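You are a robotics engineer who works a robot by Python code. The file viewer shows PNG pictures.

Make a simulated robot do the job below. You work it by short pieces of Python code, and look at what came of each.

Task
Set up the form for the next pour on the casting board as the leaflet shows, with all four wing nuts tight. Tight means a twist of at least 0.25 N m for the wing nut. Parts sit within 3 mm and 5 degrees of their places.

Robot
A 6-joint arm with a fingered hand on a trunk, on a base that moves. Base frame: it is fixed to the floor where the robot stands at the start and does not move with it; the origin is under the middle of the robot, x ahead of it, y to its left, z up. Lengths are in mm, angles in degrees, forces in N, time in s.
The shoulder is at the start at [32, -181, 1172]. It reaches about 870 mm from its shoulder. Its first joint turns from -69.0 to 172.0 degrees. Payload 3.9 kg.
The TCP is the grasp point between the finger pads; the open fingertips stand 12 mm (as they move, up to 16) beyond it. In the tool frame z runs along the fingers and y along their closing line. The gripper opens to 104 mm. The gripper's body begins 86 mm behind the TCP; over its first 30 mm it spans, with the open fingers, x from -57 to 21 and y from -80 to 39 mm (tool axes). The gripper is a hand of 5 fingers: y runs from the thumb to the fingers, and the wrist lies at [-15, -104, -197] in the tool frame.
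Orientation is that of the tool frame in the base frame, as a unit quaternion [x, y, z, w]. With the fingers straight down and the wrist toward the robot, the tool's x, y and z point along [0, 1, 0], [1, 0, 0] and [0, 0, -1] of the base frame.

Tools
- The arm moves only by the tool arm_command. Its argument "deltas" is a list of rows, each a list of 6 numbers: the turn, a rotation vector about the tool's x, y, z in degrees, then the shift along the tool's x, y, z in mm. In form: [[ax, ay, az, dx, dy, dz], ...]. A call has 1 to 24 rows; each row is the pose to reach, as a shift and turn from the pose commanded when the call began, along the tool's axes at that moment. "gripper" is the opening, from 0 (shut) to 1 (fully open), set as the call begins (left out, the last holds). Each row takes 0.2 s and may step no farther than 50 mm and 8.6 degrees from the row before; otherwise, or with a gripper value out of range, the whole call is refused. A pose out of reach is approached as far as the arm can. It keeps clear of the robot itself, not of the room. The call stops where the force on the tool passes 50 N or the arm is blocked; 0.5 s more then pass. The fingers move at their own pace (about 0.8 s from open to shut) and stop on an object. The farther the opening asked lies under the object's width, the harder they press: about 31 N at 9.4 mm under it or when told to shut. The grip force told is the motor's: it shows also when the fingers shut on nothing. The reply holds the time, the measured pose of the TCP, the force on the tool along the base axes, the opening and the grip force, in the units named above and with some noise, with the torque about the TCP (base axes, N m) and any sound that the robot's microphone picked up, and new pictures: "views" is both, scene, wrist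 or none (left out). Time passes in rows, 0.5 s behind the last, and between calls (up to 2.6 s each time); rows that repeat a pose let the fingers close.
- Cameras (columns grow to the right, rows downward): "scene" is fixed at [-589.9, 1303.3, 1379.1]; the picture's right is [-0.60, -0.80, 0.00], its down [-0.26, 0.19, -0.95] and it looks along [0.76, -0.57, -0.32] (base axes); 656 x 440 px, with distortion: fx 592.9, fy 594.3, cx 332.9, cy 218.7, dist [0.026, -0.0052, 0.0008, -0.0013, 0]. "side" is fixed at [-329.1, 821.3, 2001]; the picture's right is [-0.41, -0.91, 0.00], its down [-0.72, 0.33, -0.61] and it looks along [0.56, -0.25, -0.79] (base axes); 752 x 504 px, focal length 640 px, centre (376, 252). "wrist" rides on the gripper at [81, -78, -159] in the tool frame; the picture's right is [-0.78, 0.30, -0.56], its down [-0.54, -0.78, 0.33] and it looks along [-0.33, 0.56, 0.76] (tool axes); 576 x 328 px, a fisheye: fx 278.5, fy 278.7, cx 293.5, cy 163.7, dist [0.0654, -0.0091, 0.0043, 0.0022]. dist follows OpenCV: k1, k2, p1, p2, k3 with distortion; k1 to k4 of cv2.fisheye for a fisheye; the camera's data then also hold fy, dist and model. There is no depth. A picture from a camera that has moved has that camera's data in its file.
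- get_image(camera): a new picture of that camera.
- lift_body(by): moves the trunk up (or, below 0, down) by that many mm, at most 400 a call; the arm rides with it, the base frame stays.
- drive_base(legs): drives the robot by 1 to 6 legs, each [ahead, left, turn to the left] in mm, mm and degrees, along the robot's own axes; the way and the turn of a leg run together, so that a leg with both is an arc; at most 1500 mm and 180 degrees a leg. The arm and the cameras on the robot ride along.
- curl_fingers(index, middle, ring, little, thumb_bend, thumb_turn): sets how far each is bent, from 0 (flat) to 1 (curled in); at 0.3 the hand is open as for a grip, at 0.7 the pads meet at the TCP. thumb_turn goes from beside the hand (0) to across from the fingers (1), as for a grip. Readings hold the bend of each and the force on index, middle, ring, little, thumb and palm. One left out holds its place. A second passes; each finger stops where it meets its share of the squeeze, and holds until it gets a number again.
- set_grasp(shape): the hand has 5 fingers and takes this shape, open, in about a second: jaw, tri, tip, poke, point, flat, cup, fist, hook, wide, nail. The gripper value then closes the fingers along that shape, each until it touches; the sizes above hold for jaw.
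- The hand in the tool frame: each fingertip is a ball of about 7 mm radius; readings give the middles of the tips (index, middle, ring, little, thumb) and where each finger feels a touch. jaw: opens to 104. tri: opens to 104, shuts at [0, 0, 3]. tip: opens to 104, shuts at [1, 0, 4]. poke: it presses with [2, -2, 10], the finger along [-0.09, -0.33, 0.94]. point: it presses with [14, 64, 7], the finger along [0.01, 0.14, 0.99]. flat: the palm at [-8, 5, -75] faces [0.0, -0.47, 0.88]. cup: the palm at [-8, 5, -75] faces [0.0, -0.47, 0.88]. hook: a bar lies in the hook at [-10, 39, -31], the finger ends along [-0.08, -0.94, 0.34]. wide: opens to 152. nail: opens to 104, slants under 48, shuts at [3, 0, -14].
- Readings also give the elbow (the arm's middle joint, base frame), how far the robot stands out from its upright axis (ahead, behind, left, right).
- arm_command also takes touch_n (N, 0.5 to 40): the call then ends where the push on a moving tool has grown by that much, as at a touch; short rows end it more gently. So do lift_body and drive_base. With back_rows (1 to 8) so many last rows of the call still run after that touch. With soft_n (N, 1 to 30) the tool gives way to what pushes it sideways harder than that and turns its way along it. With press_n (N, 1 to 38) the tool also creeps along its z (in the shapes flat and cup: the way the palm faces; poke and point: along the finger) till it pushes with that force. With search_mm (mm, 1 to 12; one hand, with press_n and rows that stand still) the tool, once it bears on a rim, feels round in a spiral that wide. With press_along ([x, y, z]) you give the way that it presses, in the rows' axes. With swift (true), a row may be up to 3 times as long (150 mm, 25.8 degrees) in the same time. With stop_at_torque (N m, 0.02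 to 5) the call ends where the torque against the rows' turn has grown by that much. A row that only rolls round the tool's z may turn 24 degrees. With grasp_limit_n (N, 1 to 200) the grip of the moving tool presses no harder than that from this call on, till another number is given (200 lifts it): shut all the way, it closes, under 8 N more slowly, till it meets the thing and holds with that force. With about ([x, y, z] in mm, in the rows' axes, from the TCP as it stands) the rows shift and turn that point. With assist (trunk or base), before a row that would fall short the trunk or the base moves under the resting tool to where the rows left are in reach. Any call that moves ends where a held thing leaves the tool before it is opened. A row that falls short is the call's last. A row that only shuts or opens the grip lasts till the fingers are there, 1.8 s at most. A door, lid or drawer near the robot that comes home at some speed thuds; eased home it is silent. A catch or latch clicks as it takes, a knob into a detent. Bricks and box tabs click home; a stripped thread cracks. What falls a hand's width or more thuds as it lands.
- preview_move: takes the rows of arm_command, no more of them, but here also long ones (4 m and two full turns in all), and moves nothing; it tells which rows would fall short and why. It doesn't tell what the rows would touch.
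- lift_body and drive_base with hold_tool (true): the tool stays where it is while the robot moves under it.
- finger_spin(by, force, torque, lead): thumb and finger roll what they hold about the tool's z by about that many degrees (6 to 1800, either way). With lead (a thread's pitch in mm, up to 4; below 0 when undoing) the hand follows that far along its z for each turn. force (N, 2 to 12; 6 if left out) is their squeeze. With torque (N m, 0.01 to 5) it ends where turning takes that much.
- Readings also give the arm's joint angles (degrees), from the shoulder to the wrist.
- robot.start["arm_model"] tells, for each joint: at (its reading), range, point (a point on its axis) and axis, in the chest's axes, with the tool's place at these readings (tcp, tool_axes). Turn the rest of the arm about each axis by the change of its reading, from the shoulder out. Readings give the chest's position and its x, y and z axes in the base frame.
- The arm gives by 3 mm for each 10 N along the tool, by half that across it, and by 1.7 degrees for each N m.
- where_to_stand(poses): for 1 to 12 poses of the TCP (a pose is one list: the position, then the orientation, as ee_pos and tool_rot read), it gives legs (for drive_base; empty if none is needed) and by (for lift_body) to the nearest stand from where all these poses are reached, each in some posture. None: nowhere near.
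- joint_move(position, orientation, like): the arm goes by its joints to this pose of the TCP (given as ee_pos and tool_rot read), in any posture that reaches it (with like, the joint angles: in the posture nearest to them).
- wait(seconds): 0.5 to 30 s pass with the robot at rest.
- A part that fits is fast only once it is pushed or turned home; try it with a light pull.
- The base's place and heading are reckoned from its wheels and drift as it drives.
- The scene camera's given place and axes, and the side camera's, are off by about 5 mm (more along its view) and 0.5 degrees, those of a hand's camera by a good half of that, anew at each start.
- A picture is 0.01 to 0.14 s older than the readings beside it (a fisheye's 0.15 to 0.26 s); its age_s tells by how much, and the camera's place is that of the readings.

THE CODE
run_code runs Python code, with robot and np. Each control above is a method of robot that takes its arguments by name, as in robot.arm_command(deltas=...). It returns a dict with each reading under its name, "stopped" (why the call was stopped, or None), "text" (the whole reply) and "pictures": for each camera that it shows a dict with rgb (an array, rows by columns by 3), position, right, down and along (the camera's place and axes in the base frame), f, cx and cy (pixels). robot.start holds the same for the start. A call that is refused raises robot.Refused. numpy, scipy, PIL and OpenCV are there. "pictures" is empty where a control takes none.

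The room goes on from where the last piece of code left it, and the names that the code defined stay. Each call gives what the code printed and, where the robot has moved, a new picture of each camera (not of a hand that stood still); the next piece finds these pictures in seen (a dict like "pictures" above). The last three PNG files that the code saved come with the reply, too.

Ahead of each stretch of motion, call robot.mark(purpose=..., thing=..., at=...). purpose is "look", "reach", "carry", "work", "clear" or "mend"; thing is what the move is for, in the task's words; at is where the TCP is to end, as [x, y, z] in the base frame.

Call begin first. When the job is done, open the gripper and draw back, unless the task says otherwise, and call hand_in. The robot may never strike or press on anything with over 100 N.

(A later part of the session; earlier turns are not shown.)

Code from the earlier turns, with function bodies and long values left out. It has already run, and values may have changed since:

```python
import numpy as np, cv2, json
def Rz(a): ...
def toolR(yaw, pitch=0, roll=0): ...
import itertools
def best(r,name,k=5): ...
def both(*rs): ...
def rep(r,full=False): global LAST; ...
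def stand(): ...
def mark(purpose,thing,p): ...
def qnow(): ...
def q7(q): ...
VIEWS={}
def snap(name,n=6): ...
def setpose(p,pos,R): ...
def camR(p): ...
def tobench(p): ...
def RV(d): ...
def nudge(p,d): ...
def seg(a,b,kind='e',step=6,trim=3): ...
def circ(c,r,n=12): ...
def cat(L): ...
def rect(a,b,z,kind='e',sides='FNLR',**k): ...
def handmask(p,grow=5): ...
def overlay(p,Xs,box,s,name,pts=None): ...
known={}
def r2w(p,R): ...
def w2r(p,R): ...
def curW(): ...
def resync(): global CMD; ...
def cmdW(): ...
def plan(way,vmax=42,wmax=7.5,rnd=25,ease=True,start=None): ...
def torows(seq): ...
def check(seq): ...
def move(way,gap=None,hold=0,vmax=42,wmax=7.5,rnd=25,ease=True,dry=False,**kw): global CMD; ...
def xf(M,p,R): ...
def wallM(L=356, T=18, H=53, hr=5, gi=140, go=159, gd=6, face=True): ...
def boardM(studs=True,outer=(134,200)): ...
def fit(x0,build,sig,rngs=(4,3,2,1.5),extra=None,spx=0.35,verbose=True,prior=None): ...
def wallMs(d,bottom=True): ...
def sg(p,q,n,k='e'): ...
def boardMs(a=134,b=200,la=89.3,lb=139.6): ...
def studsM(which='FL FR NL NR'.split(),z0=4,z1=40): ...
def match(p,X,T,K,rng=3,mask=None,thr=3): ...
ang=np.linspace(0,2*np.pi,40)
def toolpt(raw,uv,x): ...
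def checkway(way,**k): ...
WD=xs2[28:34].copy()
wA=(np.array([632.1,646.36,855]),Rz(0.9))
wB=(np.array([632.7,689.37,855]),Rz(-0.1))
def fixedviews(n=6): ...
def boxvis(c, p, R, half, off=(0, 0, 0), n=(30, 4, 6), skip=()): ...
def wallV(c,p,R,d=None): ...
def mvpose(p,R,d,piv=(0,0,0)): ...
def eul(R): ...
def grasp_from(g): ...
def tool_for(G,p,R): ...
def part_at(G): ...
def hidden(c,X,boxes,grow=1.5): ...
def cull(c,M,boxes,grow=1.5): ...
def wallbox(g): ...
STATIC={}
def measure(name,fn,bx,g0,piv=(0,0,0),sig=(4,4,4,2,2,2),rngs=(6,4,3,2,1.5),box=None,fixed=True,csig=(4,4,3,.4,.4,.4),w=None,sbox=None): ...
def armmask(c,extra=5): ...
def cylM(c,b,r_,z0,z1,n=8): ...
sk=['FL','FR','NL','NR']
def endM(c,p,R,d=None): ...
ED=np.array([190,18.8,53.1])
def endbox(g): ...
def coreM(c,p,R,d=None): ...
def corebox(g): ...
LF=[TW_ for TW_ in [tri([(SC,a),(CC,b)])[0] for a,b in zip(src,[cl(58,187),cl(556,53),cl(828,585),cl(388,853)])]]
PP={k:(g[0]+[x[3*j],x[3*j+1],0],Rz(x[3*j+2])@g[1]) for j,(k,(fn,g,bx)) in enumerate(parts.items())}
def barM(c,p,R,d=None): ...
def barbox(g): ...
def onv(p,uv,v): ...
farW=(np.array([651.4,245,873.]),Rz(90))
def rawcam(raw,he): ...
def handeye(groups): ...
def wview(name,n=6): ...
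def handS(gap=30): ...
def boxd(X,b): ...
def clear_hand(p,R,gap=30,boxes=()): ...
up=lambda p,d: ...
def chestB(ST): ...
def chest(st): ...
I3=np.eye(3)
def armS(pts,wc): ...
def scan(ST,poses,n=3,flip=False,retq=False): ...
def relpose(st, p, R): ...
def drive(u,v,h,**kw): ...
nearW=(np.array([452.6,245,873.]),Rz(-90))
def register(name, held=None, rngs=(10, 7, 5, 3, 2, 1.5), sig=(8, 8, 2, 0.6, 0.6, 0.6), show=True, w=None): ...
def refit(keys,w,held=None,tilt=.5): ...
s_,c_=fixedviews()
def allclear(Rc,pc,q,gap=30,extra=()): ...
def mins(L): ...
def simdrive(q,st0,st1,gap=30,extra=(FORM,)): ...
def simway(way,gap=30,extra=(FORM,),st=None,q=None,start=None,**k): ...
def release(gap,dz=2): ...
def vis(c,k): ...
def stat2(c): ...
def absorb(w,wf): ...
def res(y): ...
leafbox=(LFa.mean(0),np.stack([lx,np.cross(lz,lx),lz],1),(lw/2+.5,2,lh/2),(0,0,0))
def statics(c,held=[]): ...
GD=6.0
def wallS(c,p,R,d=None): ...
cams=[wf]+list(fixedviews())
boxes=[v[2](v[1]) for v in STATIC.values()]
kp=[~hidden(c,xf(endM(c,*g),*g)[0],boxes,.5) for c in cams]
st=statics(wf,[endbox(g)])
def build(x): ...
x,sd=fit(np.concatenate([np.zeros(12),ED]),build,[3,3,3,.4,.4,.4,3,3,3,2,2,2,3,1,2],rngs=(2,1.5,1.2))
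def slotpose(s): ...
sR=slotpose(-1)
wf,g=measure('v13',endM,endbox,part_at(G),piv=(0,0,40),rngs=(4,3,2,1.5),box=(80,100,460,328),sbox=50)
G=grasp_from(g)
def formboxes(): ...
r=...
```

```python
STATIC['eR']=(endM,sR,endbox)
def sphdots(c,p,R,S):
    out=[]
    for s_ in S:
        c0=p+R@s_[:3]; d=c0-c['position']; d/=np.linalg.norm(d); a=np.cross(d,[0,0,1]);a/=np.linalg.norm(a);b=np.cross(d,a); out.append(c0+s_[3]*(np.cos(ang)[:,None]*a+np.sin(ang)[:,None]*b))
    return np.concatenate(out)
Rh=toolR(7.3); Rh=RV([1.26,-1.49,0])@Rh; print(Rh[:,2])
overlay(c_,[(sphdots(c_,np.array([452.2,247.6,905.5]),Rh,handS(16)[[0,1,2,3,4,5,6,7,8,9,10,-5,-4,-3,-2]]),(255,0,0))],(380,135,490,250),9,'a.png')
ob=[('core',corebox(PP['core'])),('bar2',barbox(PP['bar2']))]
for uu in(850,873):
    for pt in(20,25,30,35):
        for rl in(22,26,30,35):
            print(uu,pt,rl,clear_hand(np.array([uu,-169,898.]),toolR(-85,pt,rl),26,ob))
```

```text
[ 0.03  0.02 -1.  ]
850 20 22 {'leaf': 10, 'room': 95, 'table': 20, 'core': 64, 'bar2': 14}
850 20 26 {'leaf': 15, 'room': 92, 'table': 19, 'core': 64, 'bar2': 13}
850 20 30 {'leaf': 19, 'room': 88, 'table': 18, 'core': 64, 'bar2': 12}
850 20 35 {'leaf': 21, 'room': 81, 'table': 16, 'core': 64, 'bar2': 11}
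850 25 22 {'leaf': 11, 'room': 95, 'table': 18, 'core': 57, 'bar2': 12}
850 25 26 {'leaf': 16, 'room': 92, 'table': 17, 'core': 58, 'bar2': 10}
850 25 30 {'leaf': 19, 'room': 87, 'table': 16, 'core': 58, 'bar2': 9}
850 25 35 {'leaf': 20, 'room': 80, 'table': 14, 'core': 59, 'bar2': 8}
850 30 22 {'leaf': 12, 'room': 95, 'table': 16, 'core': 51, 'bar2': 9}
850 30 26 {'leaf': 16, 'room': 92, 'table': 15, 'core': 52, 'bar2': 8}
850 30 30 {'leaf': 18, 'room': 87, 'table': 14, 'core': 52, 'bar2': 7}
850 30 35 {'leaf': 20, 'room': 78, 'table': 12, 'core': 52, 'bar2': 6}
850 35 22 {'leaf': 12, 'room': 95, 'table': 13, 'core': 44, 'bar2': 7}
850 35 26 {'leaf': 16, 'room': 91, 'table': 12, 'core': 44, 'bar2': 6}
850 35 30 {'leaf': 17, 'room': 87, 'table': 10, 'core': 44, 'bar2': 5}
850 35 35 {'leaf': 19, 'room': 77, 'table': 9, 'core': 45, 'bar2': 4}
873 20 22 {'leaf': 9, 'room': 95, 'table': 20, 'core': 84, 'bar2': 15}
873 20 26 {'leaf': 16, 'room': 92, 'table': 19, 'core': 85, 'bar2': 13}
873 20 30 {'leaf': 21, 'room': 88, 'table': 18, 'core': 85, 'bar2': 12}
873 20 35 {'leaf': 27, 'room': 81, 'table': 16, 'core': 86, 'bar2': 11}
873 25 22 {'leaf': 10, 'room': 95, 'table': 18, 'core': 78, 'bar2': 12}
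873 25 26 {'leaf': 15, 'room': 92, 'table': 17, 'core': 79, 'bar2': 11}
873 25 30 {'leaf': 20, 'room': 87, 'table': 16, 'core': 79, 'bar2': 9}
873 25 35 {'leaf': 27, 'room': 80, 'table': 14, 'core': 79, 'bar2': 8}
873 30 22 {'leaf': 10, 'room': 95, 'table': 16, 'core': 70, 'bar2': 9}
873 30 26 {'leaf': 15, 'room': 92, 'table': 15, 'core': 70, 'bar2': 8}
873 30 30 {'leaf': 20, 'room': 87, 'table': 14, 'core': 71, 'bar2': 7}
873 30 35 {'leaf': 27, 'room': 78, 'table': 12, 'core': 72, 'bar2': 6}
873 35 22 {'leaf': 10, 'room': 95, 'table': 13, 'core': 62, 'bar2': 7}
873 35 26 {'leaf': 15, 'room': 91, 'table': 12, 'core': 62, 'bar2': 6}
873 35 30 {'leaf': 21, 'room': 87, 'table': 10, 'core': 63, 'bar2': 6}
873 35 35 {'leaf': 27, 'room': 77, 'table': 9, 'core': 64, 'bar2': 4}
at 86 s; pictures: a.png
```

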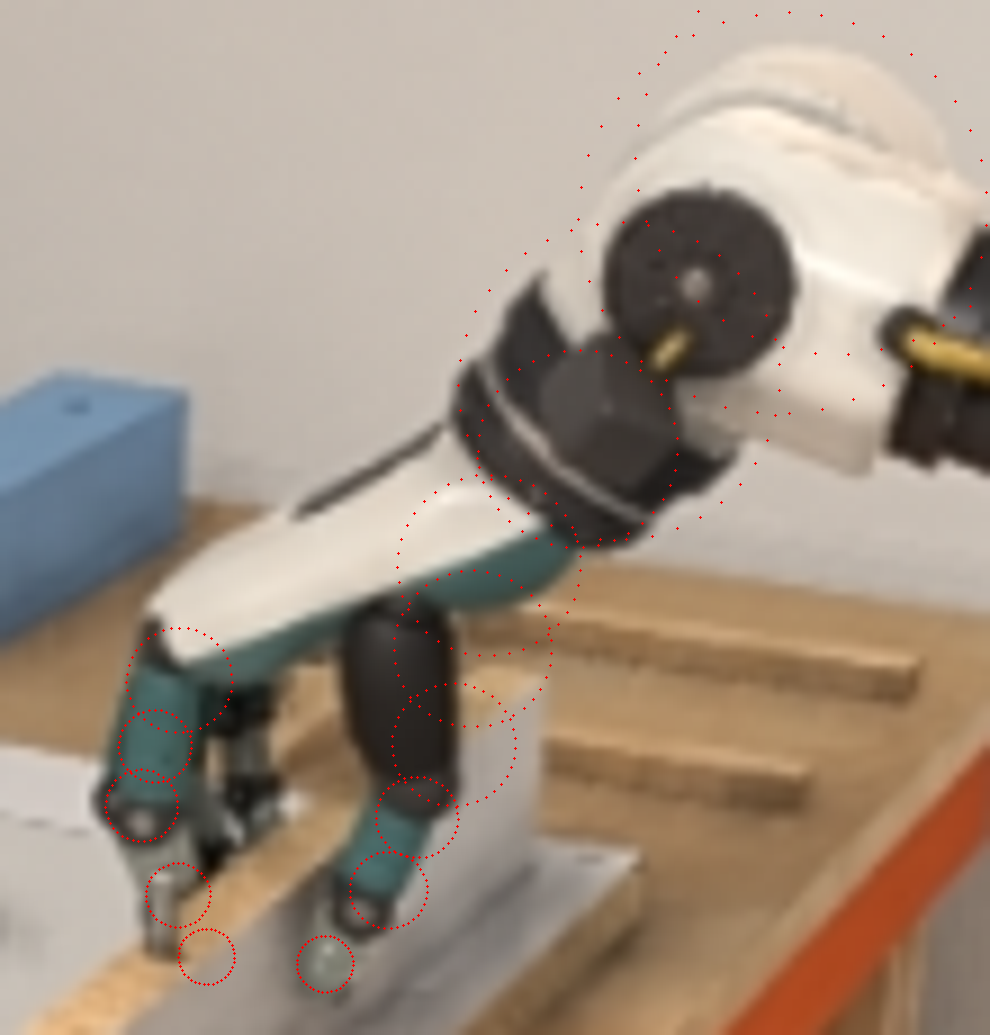

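```python
def handS(gap=30):
    g=(gap-16)/2; S=[(0,-14.5-g,2,7),(0,-24-1.1*g,-15,9),(0,-28-.8*g,-29,9),(0,-32-.55*g,-43,11),(0,-30-.3*g,-65,14),(0,-29-.1*g,-85,14)]
    g=(gap-30)/2
    for x,dy,dz in((6,0,0),(-11,6,2),(-27,3,-3),(-43,-3,-13)):
        S+=[(x,21.5+g,3+dz,7),(x,30+dy/2+.85*g,-12+dz,8),(x,39+dy+.55*g,-34+dz/2,9),(x,35+dy+.3*g,-50+dz/2,9),(x,27+dy/2,-72,13)]
    for x in(5,-16,-38):
        for s in(0,.25,.5,.75,1): S.append((x,18-70*s,-84-36*s,17+3*s))
    S+=[(-15,-68,-148,38),(-15,-104,-197,47),(-15,-116,-213,47),(81,-78,-159,22),(50,-78,-159,12)]
    return np.array(S,float)
for uu in(860,872):
    for pt in(26,30):
        for rl in(0,5,10,15,20):
            print(uu,pt,rl,clear_hand(np.array([uu,-169,896.]),toolR(-85,pt,rl),26,ob))
```

```text
860 26 0 {'leaf': -4, 'room': 109, 'table': 22, 'core': 63, 'bar2': 16}
860 26 5 {'leaf': 2, 'room': 107, 'table': 21, 'core': 64, 'bar2': 15}
860 26 10 {'leaf': 8, 'room': 104, 'table': 19, 'core': 65, 'bar2': 13}
860 26 15 {'leaf': 11, 'room': 100, 'table': 18, 'core': 65, 'bar2': 12}
860 26 20 {'leaf': 15, 'room': 95, 'table': 16, 'core': 65, 'bar2': 10}
860 30 0 {'leaf': -3, 'room': 109, 'table': 20, 'core': 57, 'bar2': 14}
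860 30 5 {'leaf': 3, 'room': 106, 'table': 19, 'core': 58, 'bar2': 12}
860 30 10 {'leaf': 8, 'room': 104, 'table': 18, 'core': 58, 'bar2': 11}
860 30 15 {'leaf': 11, 'room': 100, 'table': 16, 'core': 59, 'bar2': 9}
860 30 20 {'leaf': 14, 'room': 95, 'table': 15, 'core': 59, 'bar2': 8}
872 26 0 {'leaf': -1, 'room': 109, 'table': 22, 'core': 73, 'bar2': 16}
872 26 5 {'leaf': 3, 'room': 107, 'table': 21, 'core': 74, 'bar2': 15}
872 26 10 {'leaf': 6, 'room': 104, 'table': 19, 'core': 74, 'bar2': 13}
872 26 15 {'leaf': 9, 'room': 100, 'table': 18, 'core': 75, 'bar2': 12}
872 26 20 {'leaf': 17, 'room': 95, 'table': 16, 'core': 75, 'bar2': 10}
872 30 0 {'leaf': -1, 'room': 109, 'table': 20, 'core': 65, 'bar2': 14}
872 30 5 {'leaf': 4, 'room': 106, 'table': 19, 'core': 66, 'bar2': 12}
872 30 10 {'leaf': 9, 'room': 104, 'table': 18, 'core': 67, 'bar2': 11}
872 30 15 {'leaf': 15, 'room': 100, 'table': 16, 'core': 68, 'bar2': 9}
872 30 20 {'leaf': 20, 'room': 95, 'table': 15, 'core': 69, 'bar2': 8}
at 86 s; pictures: none, as the robot has not moved
```

```python
Re1=toolR(-84.5,30,13); stE1=(122,55,20,0)
pre=([770,-205,1000],Re1); car=relpose(stE1,*pre); print(car[0])
p,R=cmdW()
way=[(p+[0,0,55],R),(p+[0,-40,90],R),car]
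m,q=simway(way,30,[x for x in formboxes() if x[0]!='eR']); print(m); print(simdrive(q,stand(),stE1))
wayE1=[([835,-188,966],Re1),([867,-172,940],Re1)]
print(simway(wayE1+[([869,-169.5,925],Re1),([871,-169.3,896],Re1)],27,ob,stE1,q,w2r(*pre))); print(simway(wayE1,27,[('e1',endbox(PP['e1']))],stE1,q,w2r(*pre))[0])
mark('clear','right end wall',p+[0,0,55])
r=release(30,1)
mark('reach','left end wall',[871,-169,896])
r=move(way,vmax=38,rnd=25)
if r['stopped'] is None:
    r=drive(*stE1[:3]); r=rep(robot.wait(seconds=0.5))
    wf=register('v14'); print(curW()[0])
```

```text
[564.15 -54.58 999.75]
{'leaf': 208, 'room': 204, 'table': 45, 'far': 76, 'near': 26, 'sFL': 210, 'sFR': 103, 'sNL': 132, 'sNR': 39, 'armroom': 125, 'arm': 34, 'sv': 72, 'mg': 18, 'err': 0}
({'leaf': 81, 'room': 69, 'table': 123, 'form': 103, 'armroom': 72, 'arm': 144}, 'umax 122 vmin 54')
({'leaf': 9, 'room': 68, 'table': 17, 'core': 63, 'bar2': 9, 'armroom': 72, 'arm': 74, 'sv': 68, 'mg': 27, 'err': 0}, array([ 38.27,  14.22,  44.31, -19.16, -59.01, 110.3 ]))
{'leaf': 10, 'room': 68, 'table': 61, 'e1': 14, 'armroom': 72, 'arm': 97, 'sv': 85, 'mg': 27, 'err': 0}
rows 1 sv 70 margin 18 elbow z 1091 vmin 48 dq 1 q [ 37.  -5.  46. -53. -83. 136.]
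t 86.5 stop None | tcp [543.5  98.1 910.4] yaw -83.8 z [0.506, 0.023, -0.862] F [ 0.4 -0.4  0. ] M [-0.02 -0.02  0.  ] gap 18.8 gf 0.1 ff [0.0, 0.0, 0.0, 0.0, 0.1, 0.0]
   > joints allow a turn about the tool's z of: [40.0, -290.0]
rows 7 sv 75 margin 18 elbow z 1056 vmin -140 dq 15 q [ 19.  24.  94.  -6. -89. 106.]
t 88.5 stop None | tcp [558.4 -50.7 998.3] yaw -64.3 z [0.388, 0.369, -0.845] F [ 0.4  0.  -0.7] M [ 0.   -0.01 -0.03] gap 27.8 gf 0.1 ff [0.1, 0.0, 0.0, 0.1, 0.0, 0.1]
   > joints allow a turn about the tool's z of: [60.0, -100.0]
t 91.0 stop None | tcp [ 759.5 -202.1  997.1] yaw -77.4 z [0.461, 0.275, -0.843] F [-0.1  1.2  0.4] M [ 0.    0.01 -0.03] gap 27.8 gf 0.0 ff [0.0, 0.0, 0.0, 0.0, 0.0, 0.0]
stand [116.04  51.42  19.7 ]
t 91.5 stop None | tcp [ 759.  -203.5  998.7] yaw -77.4 z [0.461, 0.273, -0.844] F [0.4 0.  0.4] M [0.01 0.02 0.01] gap 27.8 gf 0.0 ff [0.0, 0.0, 0.0, 0.1, 0.0, 0.0]
   > mean force: [0.09, -0.06, 0.33]
n,med px [(129, 0.16)]
reg: tcp shift [-1.   0.8  2. ] rot [-0.33  0.24  0.38] OFF [ 5.06 -4.43  3.29] [-0.04 -0.04 -0.33]
[ 761.38 -209.   1002.42]
at 92 s; pictures: scene, wrist, side, a.png
```

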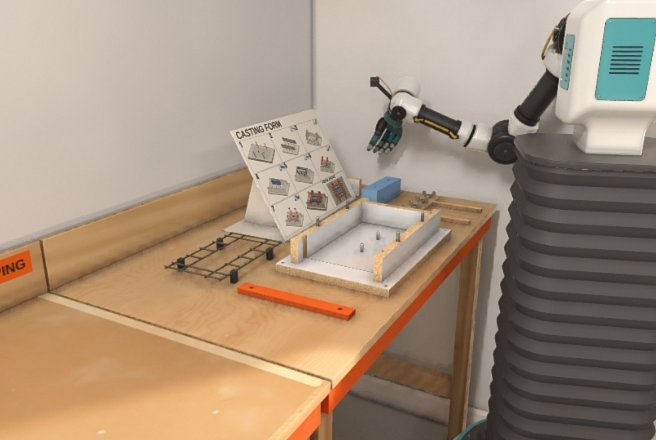

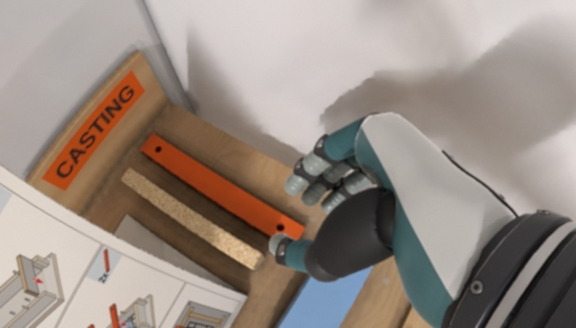

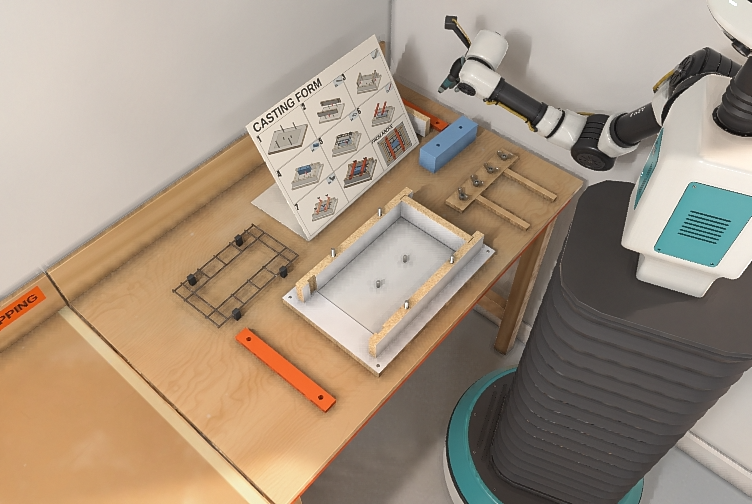

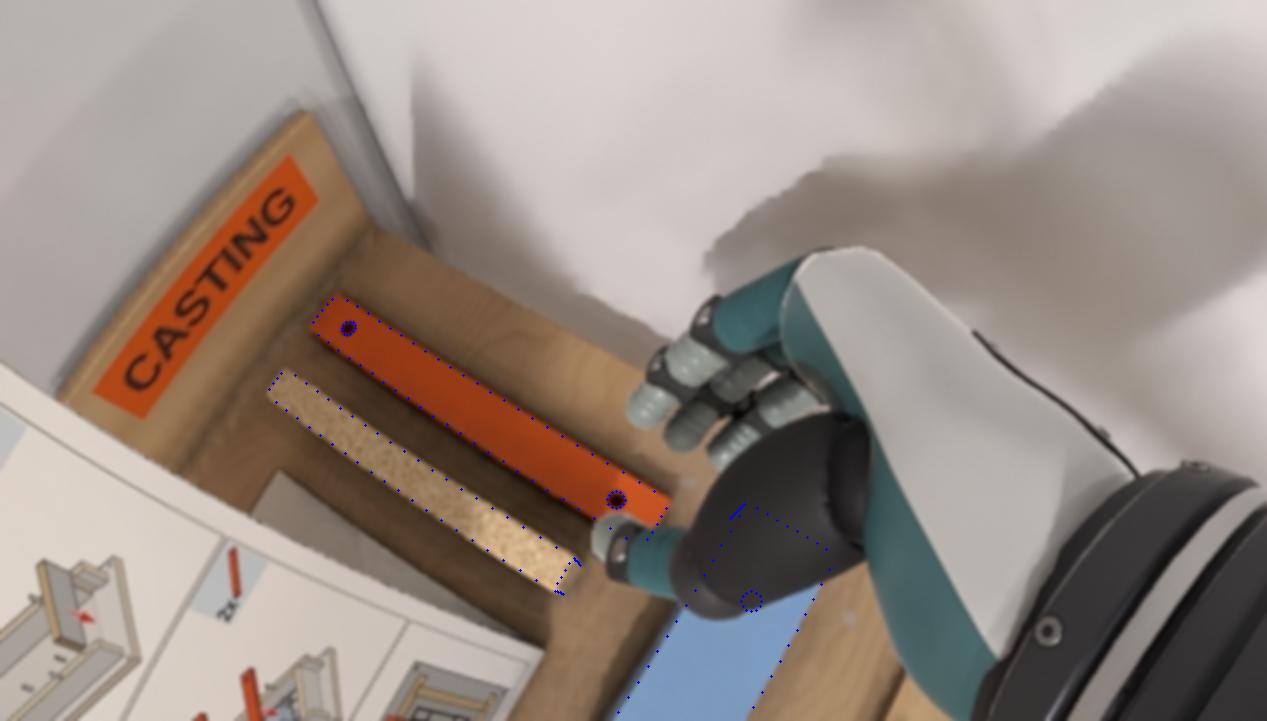

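```python
S=handS(27)
for p in ([835,-188,966],[867,-172,940],[869,-169.5,925],[871,-169.3,896]):
    X=S[:,:3]@Re1.T+p; d=boxd(X,leafbox)-S[:,3]; o=np.argsort(d)[:3]; print(p,[(S[i].round().tolist(),round(d[i])) for i in o])
overlay(wf,[(sg(LF[1],LF[2],40)[0],(255,0,0)),(sg(LF[2],LF[3],80)[0],(255,0,0))],(0,150,300,328),4,'a.png')
```

```text
[835, -188, 966] [([0.0, -30.0, -15.0, 9.0], 29), ([0.0, -20.0, 2.0, 7.0], 32), ([0.0, -32.0, -29.0, 9.0], 37)]
[867, -172, 940] [([0.0, -35.0, -43.0, 11.0], 10), ([0.0, -32.0, -29.0, 9.0], 12), ([0.0, -30.0, -15.0, 9.0], 17)]
[869, -169.5, 925] [([0.0, -35.0, -43.0, 11.0], 8), ([0.0, -32.0, -29.0, 9.0], 14), ([0.0, -32.0, -65.0, 14.0], 15)]
[871, -169.3, 896] [([0.0, -32.0, -65.0, 14.0], 13), ([0.0, -35.0, -43.0, 11.0], 16), ([81.0, -78.0, -159.0, 22.0], 20)]
at 92 s; pictures: a.png
```

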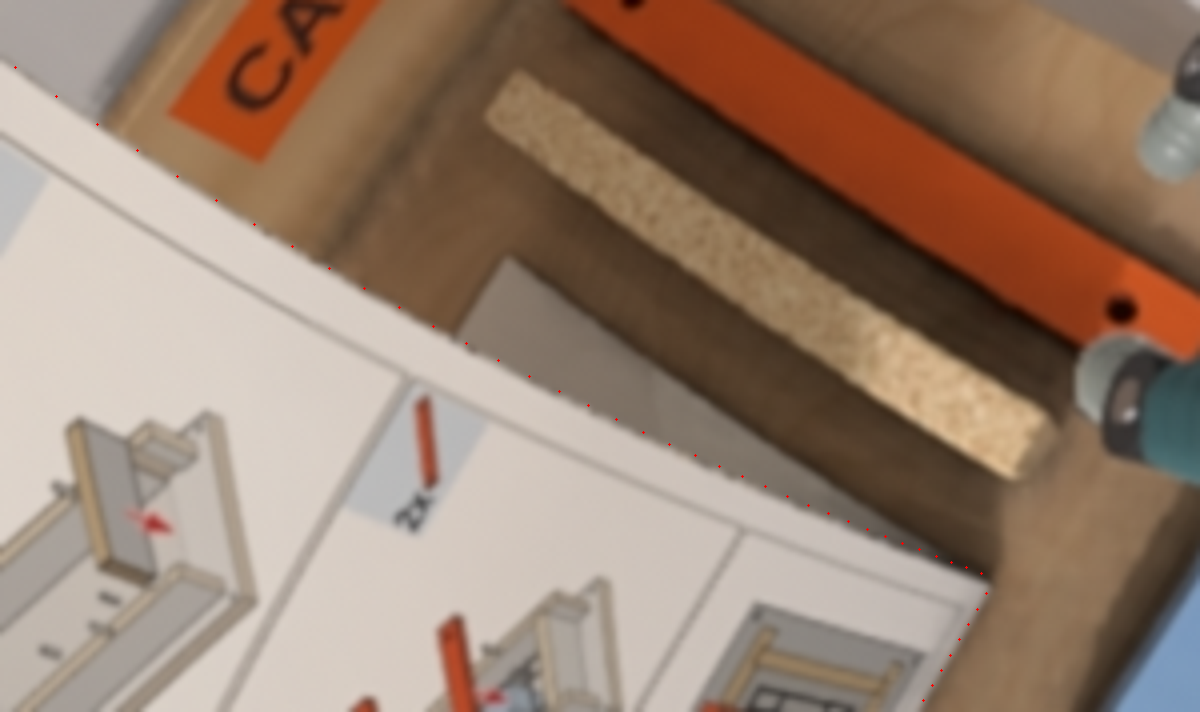

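```python
r=move([([835,-190,966],Re1),([867,-173,940],Re1)],gap=26,vmax=22,rnd=20,hold=2)
wf=register('v15',rngs=(5,3,2,1.5),sig=(3,3,2,.4,.4,.4)); print(curW()[0],cmdW()[0],r['fingertips'])
```

```text
rows 9 sv 77 margin 27 elbow z 1060 vmin -191 dq 8 q [ 40.  15.  51. -18. -66. 107.]
t 93.4 stop None | tcp [ 864.  -169.3  938.8] yaw -77.4 z [0.461, 0.273, -0.844] F [ 0.6 -0.4 -0.3] M [-0.02  0.01 -0.01] gap 24.7 gf 0.1 ff [0.1, 0.1, 0.0, 0.1, 0.0, 0.1]
   > mean force: [0.37, 0.11, -0.17]
   > joints allow a turn about the tool's z of: [30.0, -130.0]
n,med px [(76, 0.24)]
reg: tcp shift [ 2.4 -1.5 -3.1] rot [-0.62  0.23 -0.03] OFF [ 7.75 -5.71  0.23] [-0.04 -0.04 -0.36]
[ 869.1  -176.95  939.52] [ 869.44 -174.46  936.94] [[5.6, 19.7, 3.6], [-11.0, 19.5, 4.4], [-26.6, 21.0, 0.1], [-42.4, 23.5, -12.8], [-0.2, -21.7, 3.0]]
at 93 s; pictures: scene, wrist, side, a.png
```

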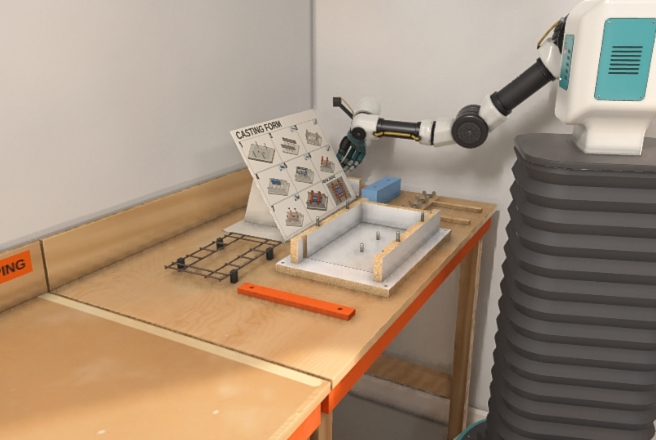

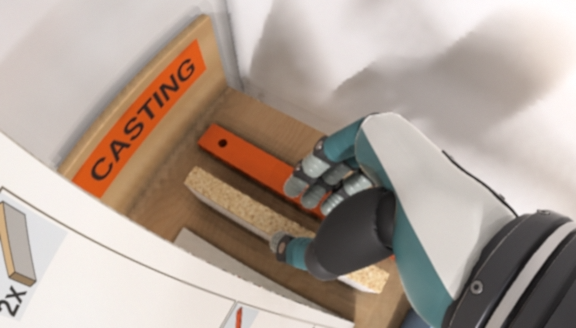

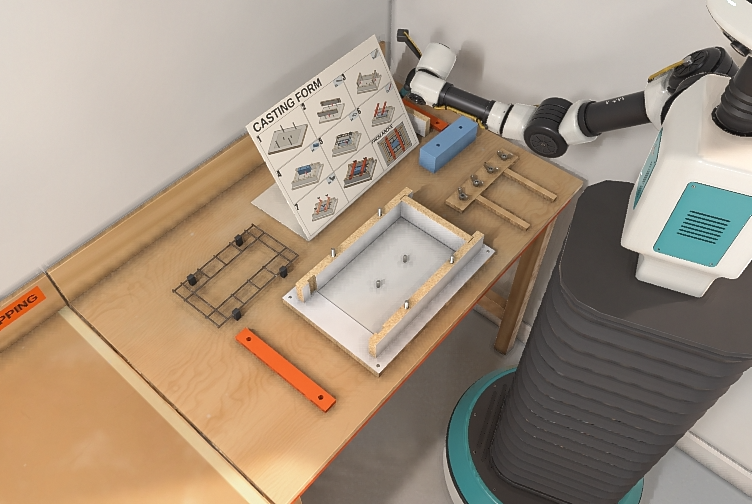

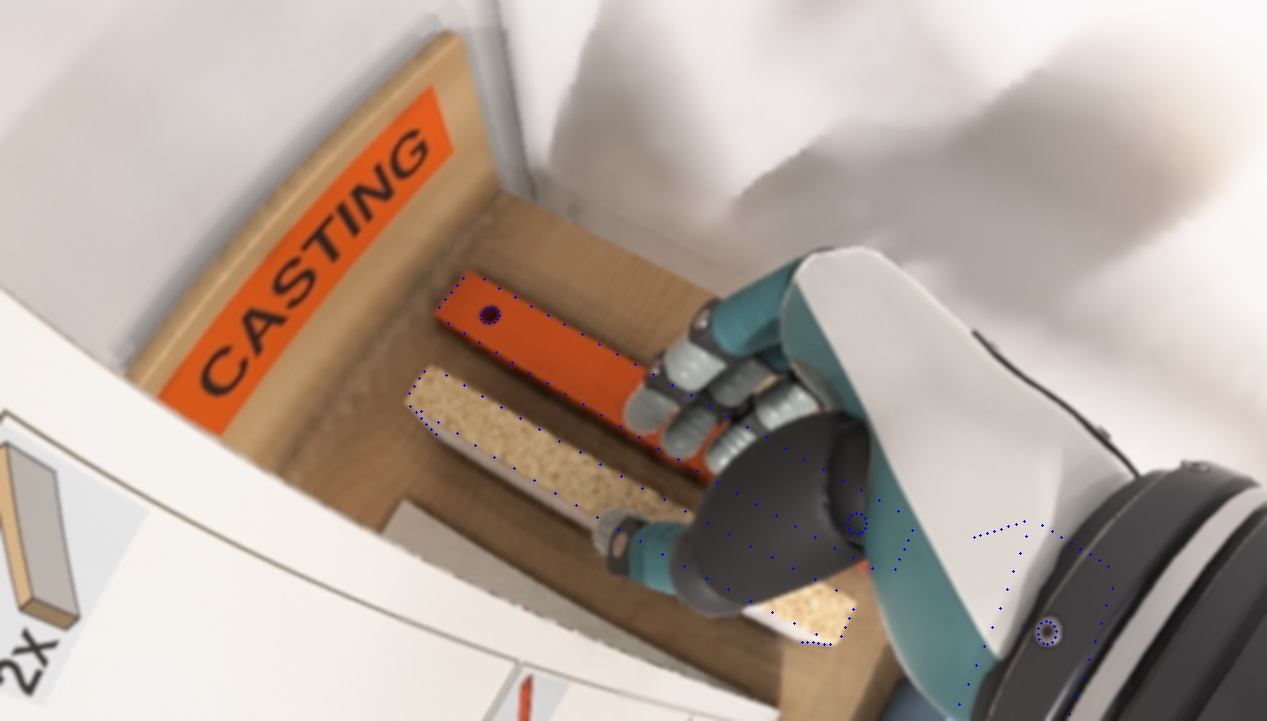

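```python
bias=cmdW()[0]-curW()[0]; print(bias)
r=move([(np.array([870,-171.3,930])+bias,Re1),(np.array([871,-171,897])+bias,Re1)],vmax=8,rnd=0,ease=False,touch_n=3)
print(curW()[0])
if r['stopped'] is None:
    r=rep(robot.arm_command(deltas=[[0]*6],gripper=0,grasp_limit_n=20))
```

```text
[ 0.34  2.49 -2.59]
rows 6 sv 60 margin 36 elbow z 1109 vmin -116 dq 3 q [ 42.  13.  39. -21. -57. 112.]
t 95.5 stop None | tcp [ 864.8 -163.4  893.2] yaw -77.5 z [0.458, 0.273, -0.846] F [ 0.3 -0.3  0.1] M [ 0.01 -0.04  0.04] gap 24.7 gf 0.1 ff [0.1, 0.1, 0.0, 0.1, 0.0, 0.0]
   > joints allow a turn about the tool's z of: [20.0, -70.0]
[ 869.94 -171.05  893.92]
t 96.4 stop None | tcp [ 867.2 -164.3  894.2] yaw -77.4 z [0.46, 0.273, -0.845] F [ 0.2  0.2 -1.4] M [-0.06  0.04  0.02] gap 16.6 gf 20.3 ff [8.0, 2.8, 2.2, 0.0, 12.6, 0.1]
   > mean force: [0.16, -0.32, 0.23]
   > touch: [[5.8, 9.7, 5.2], [-10.6, 8.2, 3.3], [-27.3, 6.2, 2.2], -, [-0.3, -10.9, 2.0]]
   > joints allow a turn about the tool's z of: [20.0, -70.0]
at 96 s; pictures: scene, wrist, side
```

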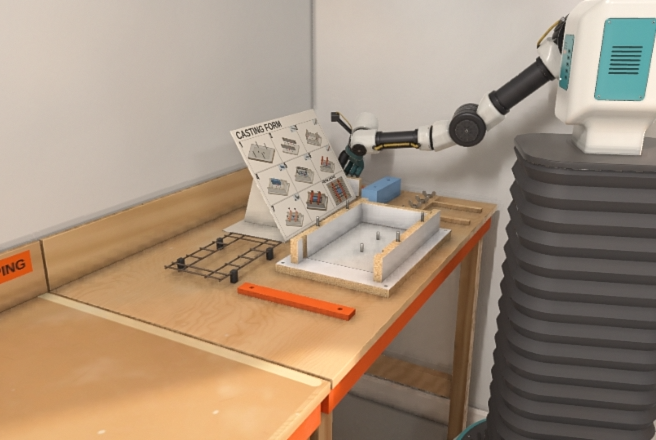

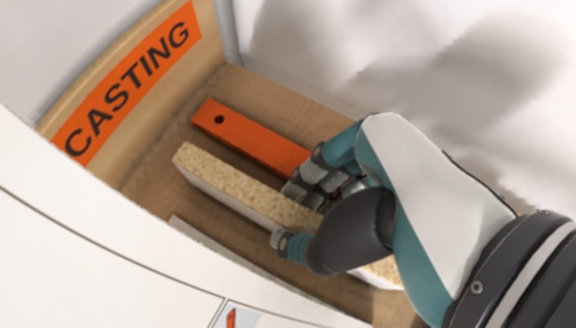

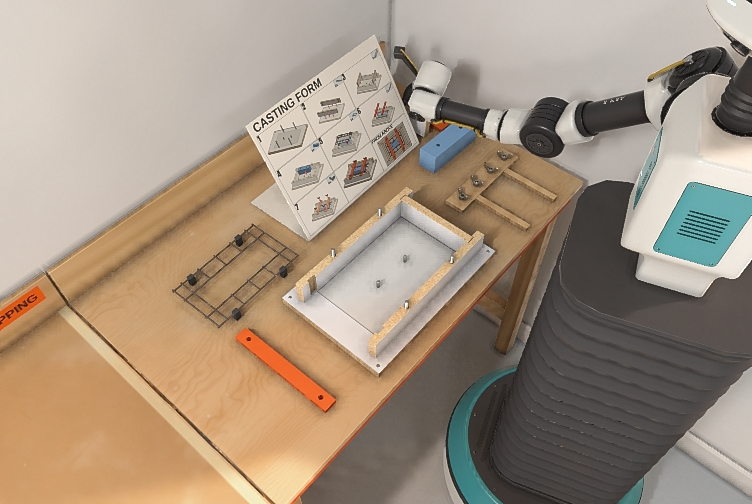

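```python
del STATIC['e1']
G=grasp_from(PP['e1'])
mark('carry','left end wall',[552,394,912])
p,R=cmdW()
way=[(p+[0,-3,22],R),(p+[-8,-20,55],R),(p+[-45,-30,90],R),(p+[-110,-30,108],R)]
print(simway(way,18,ob)[0])
r=move(way,vmax=26,rnd=15,hold=2)
g0=part_at(G)
w=wview('v16'); best_=None
for a in(0,6,12):
    gi=mvpose(*g0,np.concatenate([np.zeros(3),R[:,0]*a]),(0,0,40))
    m=endM(w,*gi); x,sd=fit(np.zeros(6),lambda y:[(w,xf(m,*mvpose(*gi,y,(0,0,40))))],(3,3,3,4,4,4),rngs=(8,6,4,3,2,1.5)); gg=mvpose(*gi,x,(0,0,40)); print(a,gg[0],eul(gg[1]))
wf,g=measure('v16',endM,endbox,gg,piv=(0,0,40),w=w,sig=(4,4,4,4,3,3),rngs=(4,3,2,1.5),box=(80,100,460,328),sbox=50)
```

```text
{'leaf': 15, 'room': 72, 'table': 24, 'core': 68, 'bar2': 18, 'armroom': 74, 'arm': 79, 'sv': 64, 'mg': 24, 'err': 0}
rows 10 sv 66 margin 24 elbow z 1056 vmin -189 dq 9 q [ 19.  22.  95.  -9. -91. 105.]
t 98.7 stop None | tcp [ 756.6 -192.9 1003.1] yaw -77.4 z [0.46, 0.273, -0.845] F [ 0.7 -1.  -1.2] M [-0.01  0.04 -0.02] gap 12.4 gf 20.0 ff [10.7, 4.6, 3.5, 0.0, 18.7, 0.0]
   > mean force: [-0.07, -0.22, -1.0]
   > touch: [[6.1, 11.3, 5.4], [-10.3, 8.2, 4.9], [-27.4, 4.7, 0.1], -, [1.8, -9.4, 1.5]]
   > joints allow a turn about the tool's z of: [50.0, -100.0]
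n,med px [(43, 0.12)]
0 [ 765.05 -192.5   962.52] [ 0.39 -0.43  9.16]
n,med px [(43, 0.12)]
6 [ 765.05 -192.49  962.52] [ 0.39 -0.41  9.18]
n,med px [(43, 0.11)]
12 [ 765.05 -192.49  962.53] [ 0.4  -0.37  9.2 ]
n,med px [(39, 0.12), (44, 0.14), (60, 0.11), (60, 0.2)]
cam [-0.98  1.3   3.25  0.14  0.31  0.08] part [ 763.77 -192.2   965.71] ypr [0.01 1.03 9.12] sd [0.24 0.37 0.24 0.26 0.15 0.14]
at 99 s; pictures: scene, wrist, side, a.png, b.png
```

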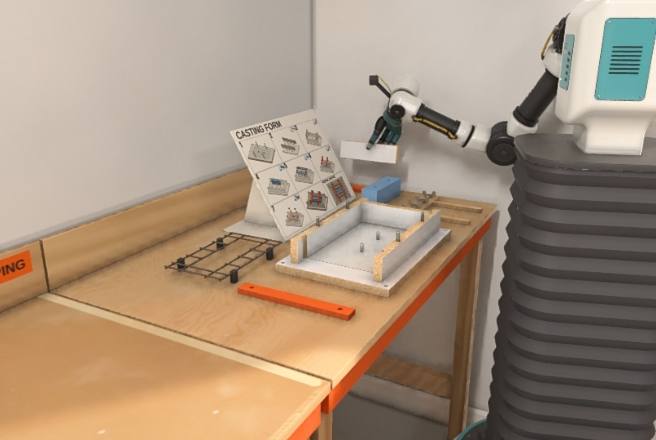

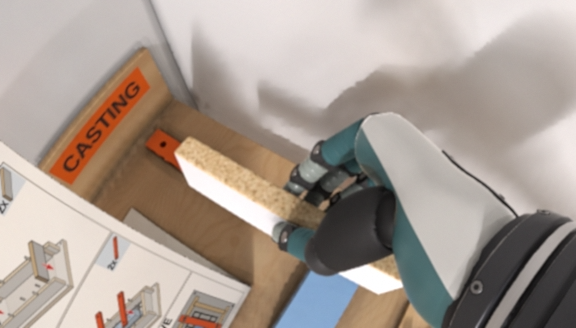

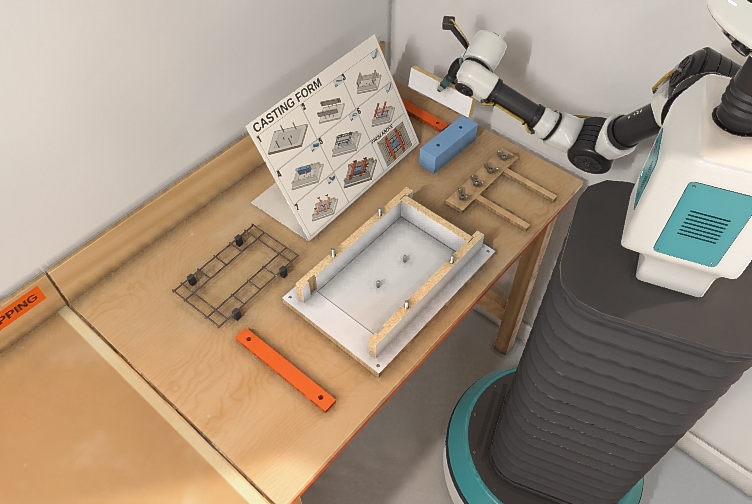

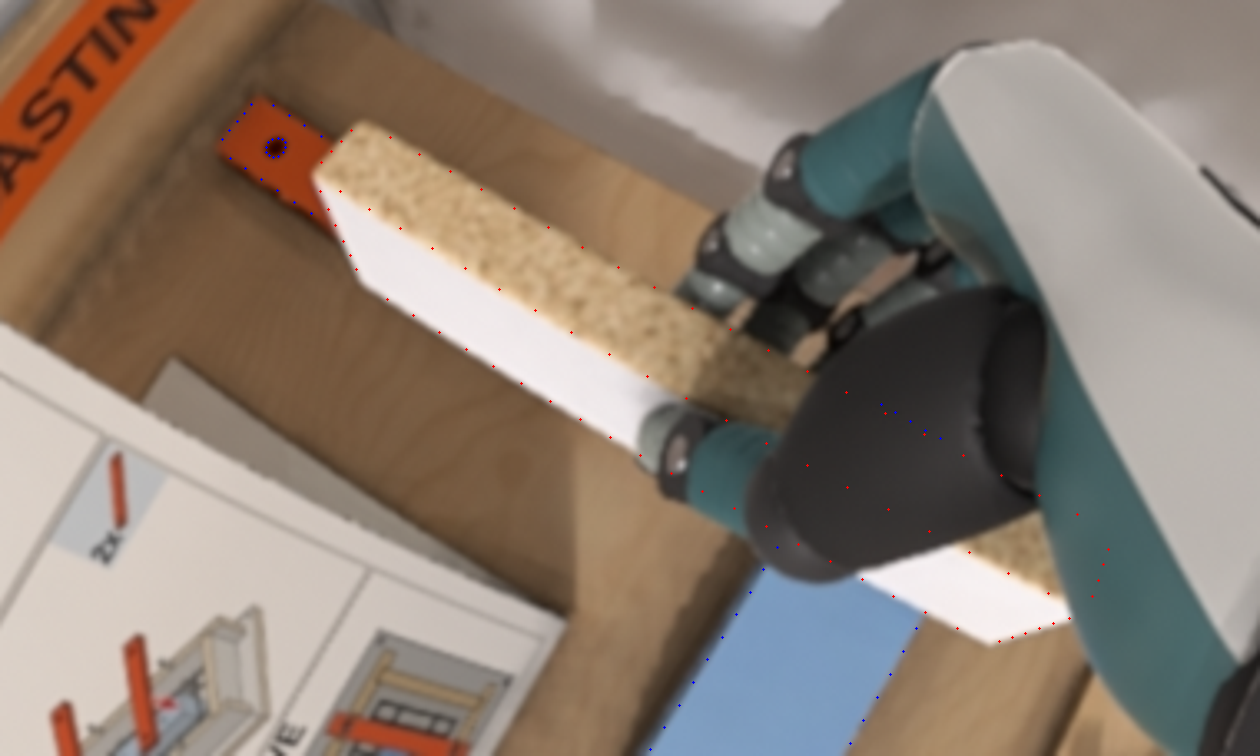

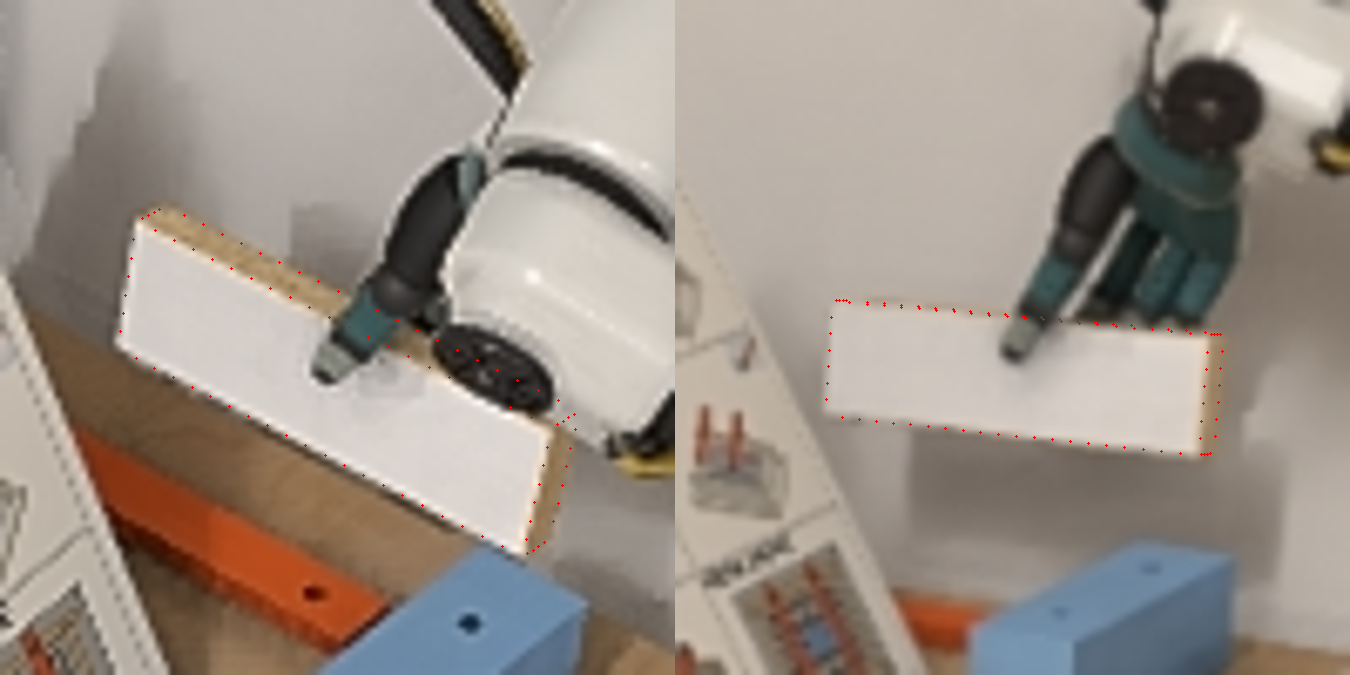

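```python
G=grasp_from(g); sL=slotpose(1); tp_=tool_for(G,*sL); print(sL[0],eul(sL[1]),clear_hand(*tp_,30,formboxes()))
GR=np.array(list(itertools.product(range(-200,101,25),range(25,601,25),range(0,66,5),[0])),float)
rL=scan(GR,[tp_,(up(tp_[0],90),tp_[1])]); best(rL,'L',4)
Rc_=toolR(3)
rC=scan(GR,[([700,-157,893],Rc_),([690,-150,1005],Rc_)]); rP=scan(GR,[([552,245,910],toolR(5)),([552,245,1005],toolR(5))])
best(both(rC,rP),'core',5); best(both(rL,rC),'L+pick',5); best(both(rL,rC,rP),'all',5)
```

```text
[552.23 393.13 873.  ] [-0.02  0.    0.  ] {'leaf': 215, 'room': 666, 'table': 34, 'far': 75, 'near': 19, 'eR': 230, 'sFL': 92, 'sFR': 194, 'sNL': 25, 'sNR': 166}
L 1566
    [-75. 425.  30.   0.] sv101 mg21 cl71
    [-50. 500.  25.   0.] sv101 mg21 cl73
    [-50. 525.  25.   0.] sv101 mg20 cl73
    [-75. 550.  25.   0.] sv101 mg21 cl73
core 118
    [-50.  75.  35.   0.] sv60 mg12 cl33
    [-75.  25.  35.   0.] sv58 mg11 cl55
    [-25. 150.  30.   0.] sv55 mg12 cl65
    [-75.  50.  35.   0.] sv54 mg13 cl60
    [-50. 100.  35.   0.] sv54 mg15 cl40
L+pick 4
    [-75. 175.  40.   0.] sv24 mg9 cl67
    [-50. 200.  35.   0.] sv32 mg4 cl67
    [-50. 225.  35.   0.] sv18 mg5 cl68
    [-75. 150.  40.   0.] sv18 mg8 cl66
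    [-50. 175.  35.   0.] sv38 mg3 cl67
all 4
    [-75. 175.  40.   0.] sv24 mg9 cl67
    [-50. 200.  35.   0.] sv32 mg4 cl67
    [-50. 225.  35.   0.] sv18 mg5 cl68
    [-75. 150.  40.   0.] sv18 mg8 cl66
    [-50. 175.  35.   0.] sv38 mg3 cl67
at 99 s; pictures: none, as the robot has not moved
```

```python
for st_ in[(-80,300,35,0),(-80,350,35,0),(-80,350,30,0),(-75,400,30,0)]:
    r_=scan([st_],[tp_,(up(tp_[0],90),tp_[1])]); print(st_,np.round(r_).ravel())
stL=(-80,345,33,0); print(simdrive(qnow(),stand(),stL,18))
r=drive(*stL[:3]); print(part_at(G)[0])
way=[tool_for(G,[552,330,964],Rz(3)),tool_for(G,[552,390,958],I3),tool_for(G,up(sL[0],66),sL[1])]
print(simway(way,18,[])[0])
if r['stopped'] is None:
    r=move(way,vmax=32,rnd=25,hold=3)
    wf=register('v17',endbox(part_at(G)))
    wf=refit(['far','near'],wf,endbox(part_at(G)),tilt=.03)
    wf,g=measure('v17',endM,endbox,part_at(G),piv=(0,0,40),w=wf,sig=(4,4,4,4,3,3),rngs=(8,6,4,3,2,1.5),box=(80,100,460,328),sbox=50)
```

```text
(-80, 300, 35, 0) [88. 13. 69.]
(-80, 350, 35, 0) [98. 18. 70.]
(-80, 350, 30, 0) [92. 13. 70.]
(-75, 400, 30, 0) [100.  18.  71.]
({'leaf': 77, 'room': 75, 'table': 131, 'form': 36, 'armroom': 76, 'arm': 76}, 'umax 116 vmin 51')
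t 101.7 stop None | tcp [ 604.5  254.2 1003.8] yaw -63.6 z [0.381, 0.375, -0.845] F [ 0.  0. -1.] M [0.   0.01 0.04] gap 12.2 gf 20.4 ff [9.7, 4.4, 3.8, 0.1, 17.8, 0.1]
   > touch: [[6.8, 9.5, 5.4], [-10.3, 8.4, 4.7], [-26.0, 5.7, 0.8], -, [-0.8, -11.0, 2.6]]
stand [-71.62 339.73  33.6 ]
[613.07 254.85 967.34]
{'leaf': 186, 'room': 514, 'table': 100, 'armroom': 433, 'arm': 116, 'sv': 94, 'mg': 14, 'err': 0}
rows 10 sv 95 margin 14 elbow z 1039 vmin 181 dq 11 q [ 27.  -9.  77. -52. -92. 118.]
t 103.9 stop None | tcp [540.5 397.7 975.5] yaw -77.5 z [0.475, 0.14, -0.869] F [ 0.7 -0.3 -2. ] M [-0.    0.02  0.02] gap 12.1 gf 19.8 ff [9.9, 4.3, 3.1, 0.0, 17.5, 0.0]
   > mean force: [0.0, -0.07, -1.48]
   > touch: [[6.6, 9.9, 5.4], [-9.8, 8.4, 4.8], [-26.9, 4.9, 0.5], -, [-1.7, -9.9, 1.7]]
   > joints allow a turn about the tool's z of: [50.0, -240.0]
n,med px [(250, 0.2)]
reg: tcp shift [-0.9 -2.6  2.2] rot [ 0.29  0.27 -0.38] OFF [ 5.84 -8.35  2.45] [-0.04 -0.04 -0.74]
far [651.97 243.49 873.02] [89.99 -0.    0.01]
near [452.75 243.78 873.03] [-89.95   0.    -0.01]
n,med px [(246, 0.23), (42, 0.18), (22, 0.48), (68, 0.16)]
cam [-0.82  0.22 -0.06  0.09 -0.1   0.06] part [551.93 389.97 935.45] ypr [ 1.9  -2.79 -1.45] sd [0.16 0.14 0.15 0.16 0.12 0.08]
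at 104 s; pictures: scene, wrist, side, a.png, b.png
```

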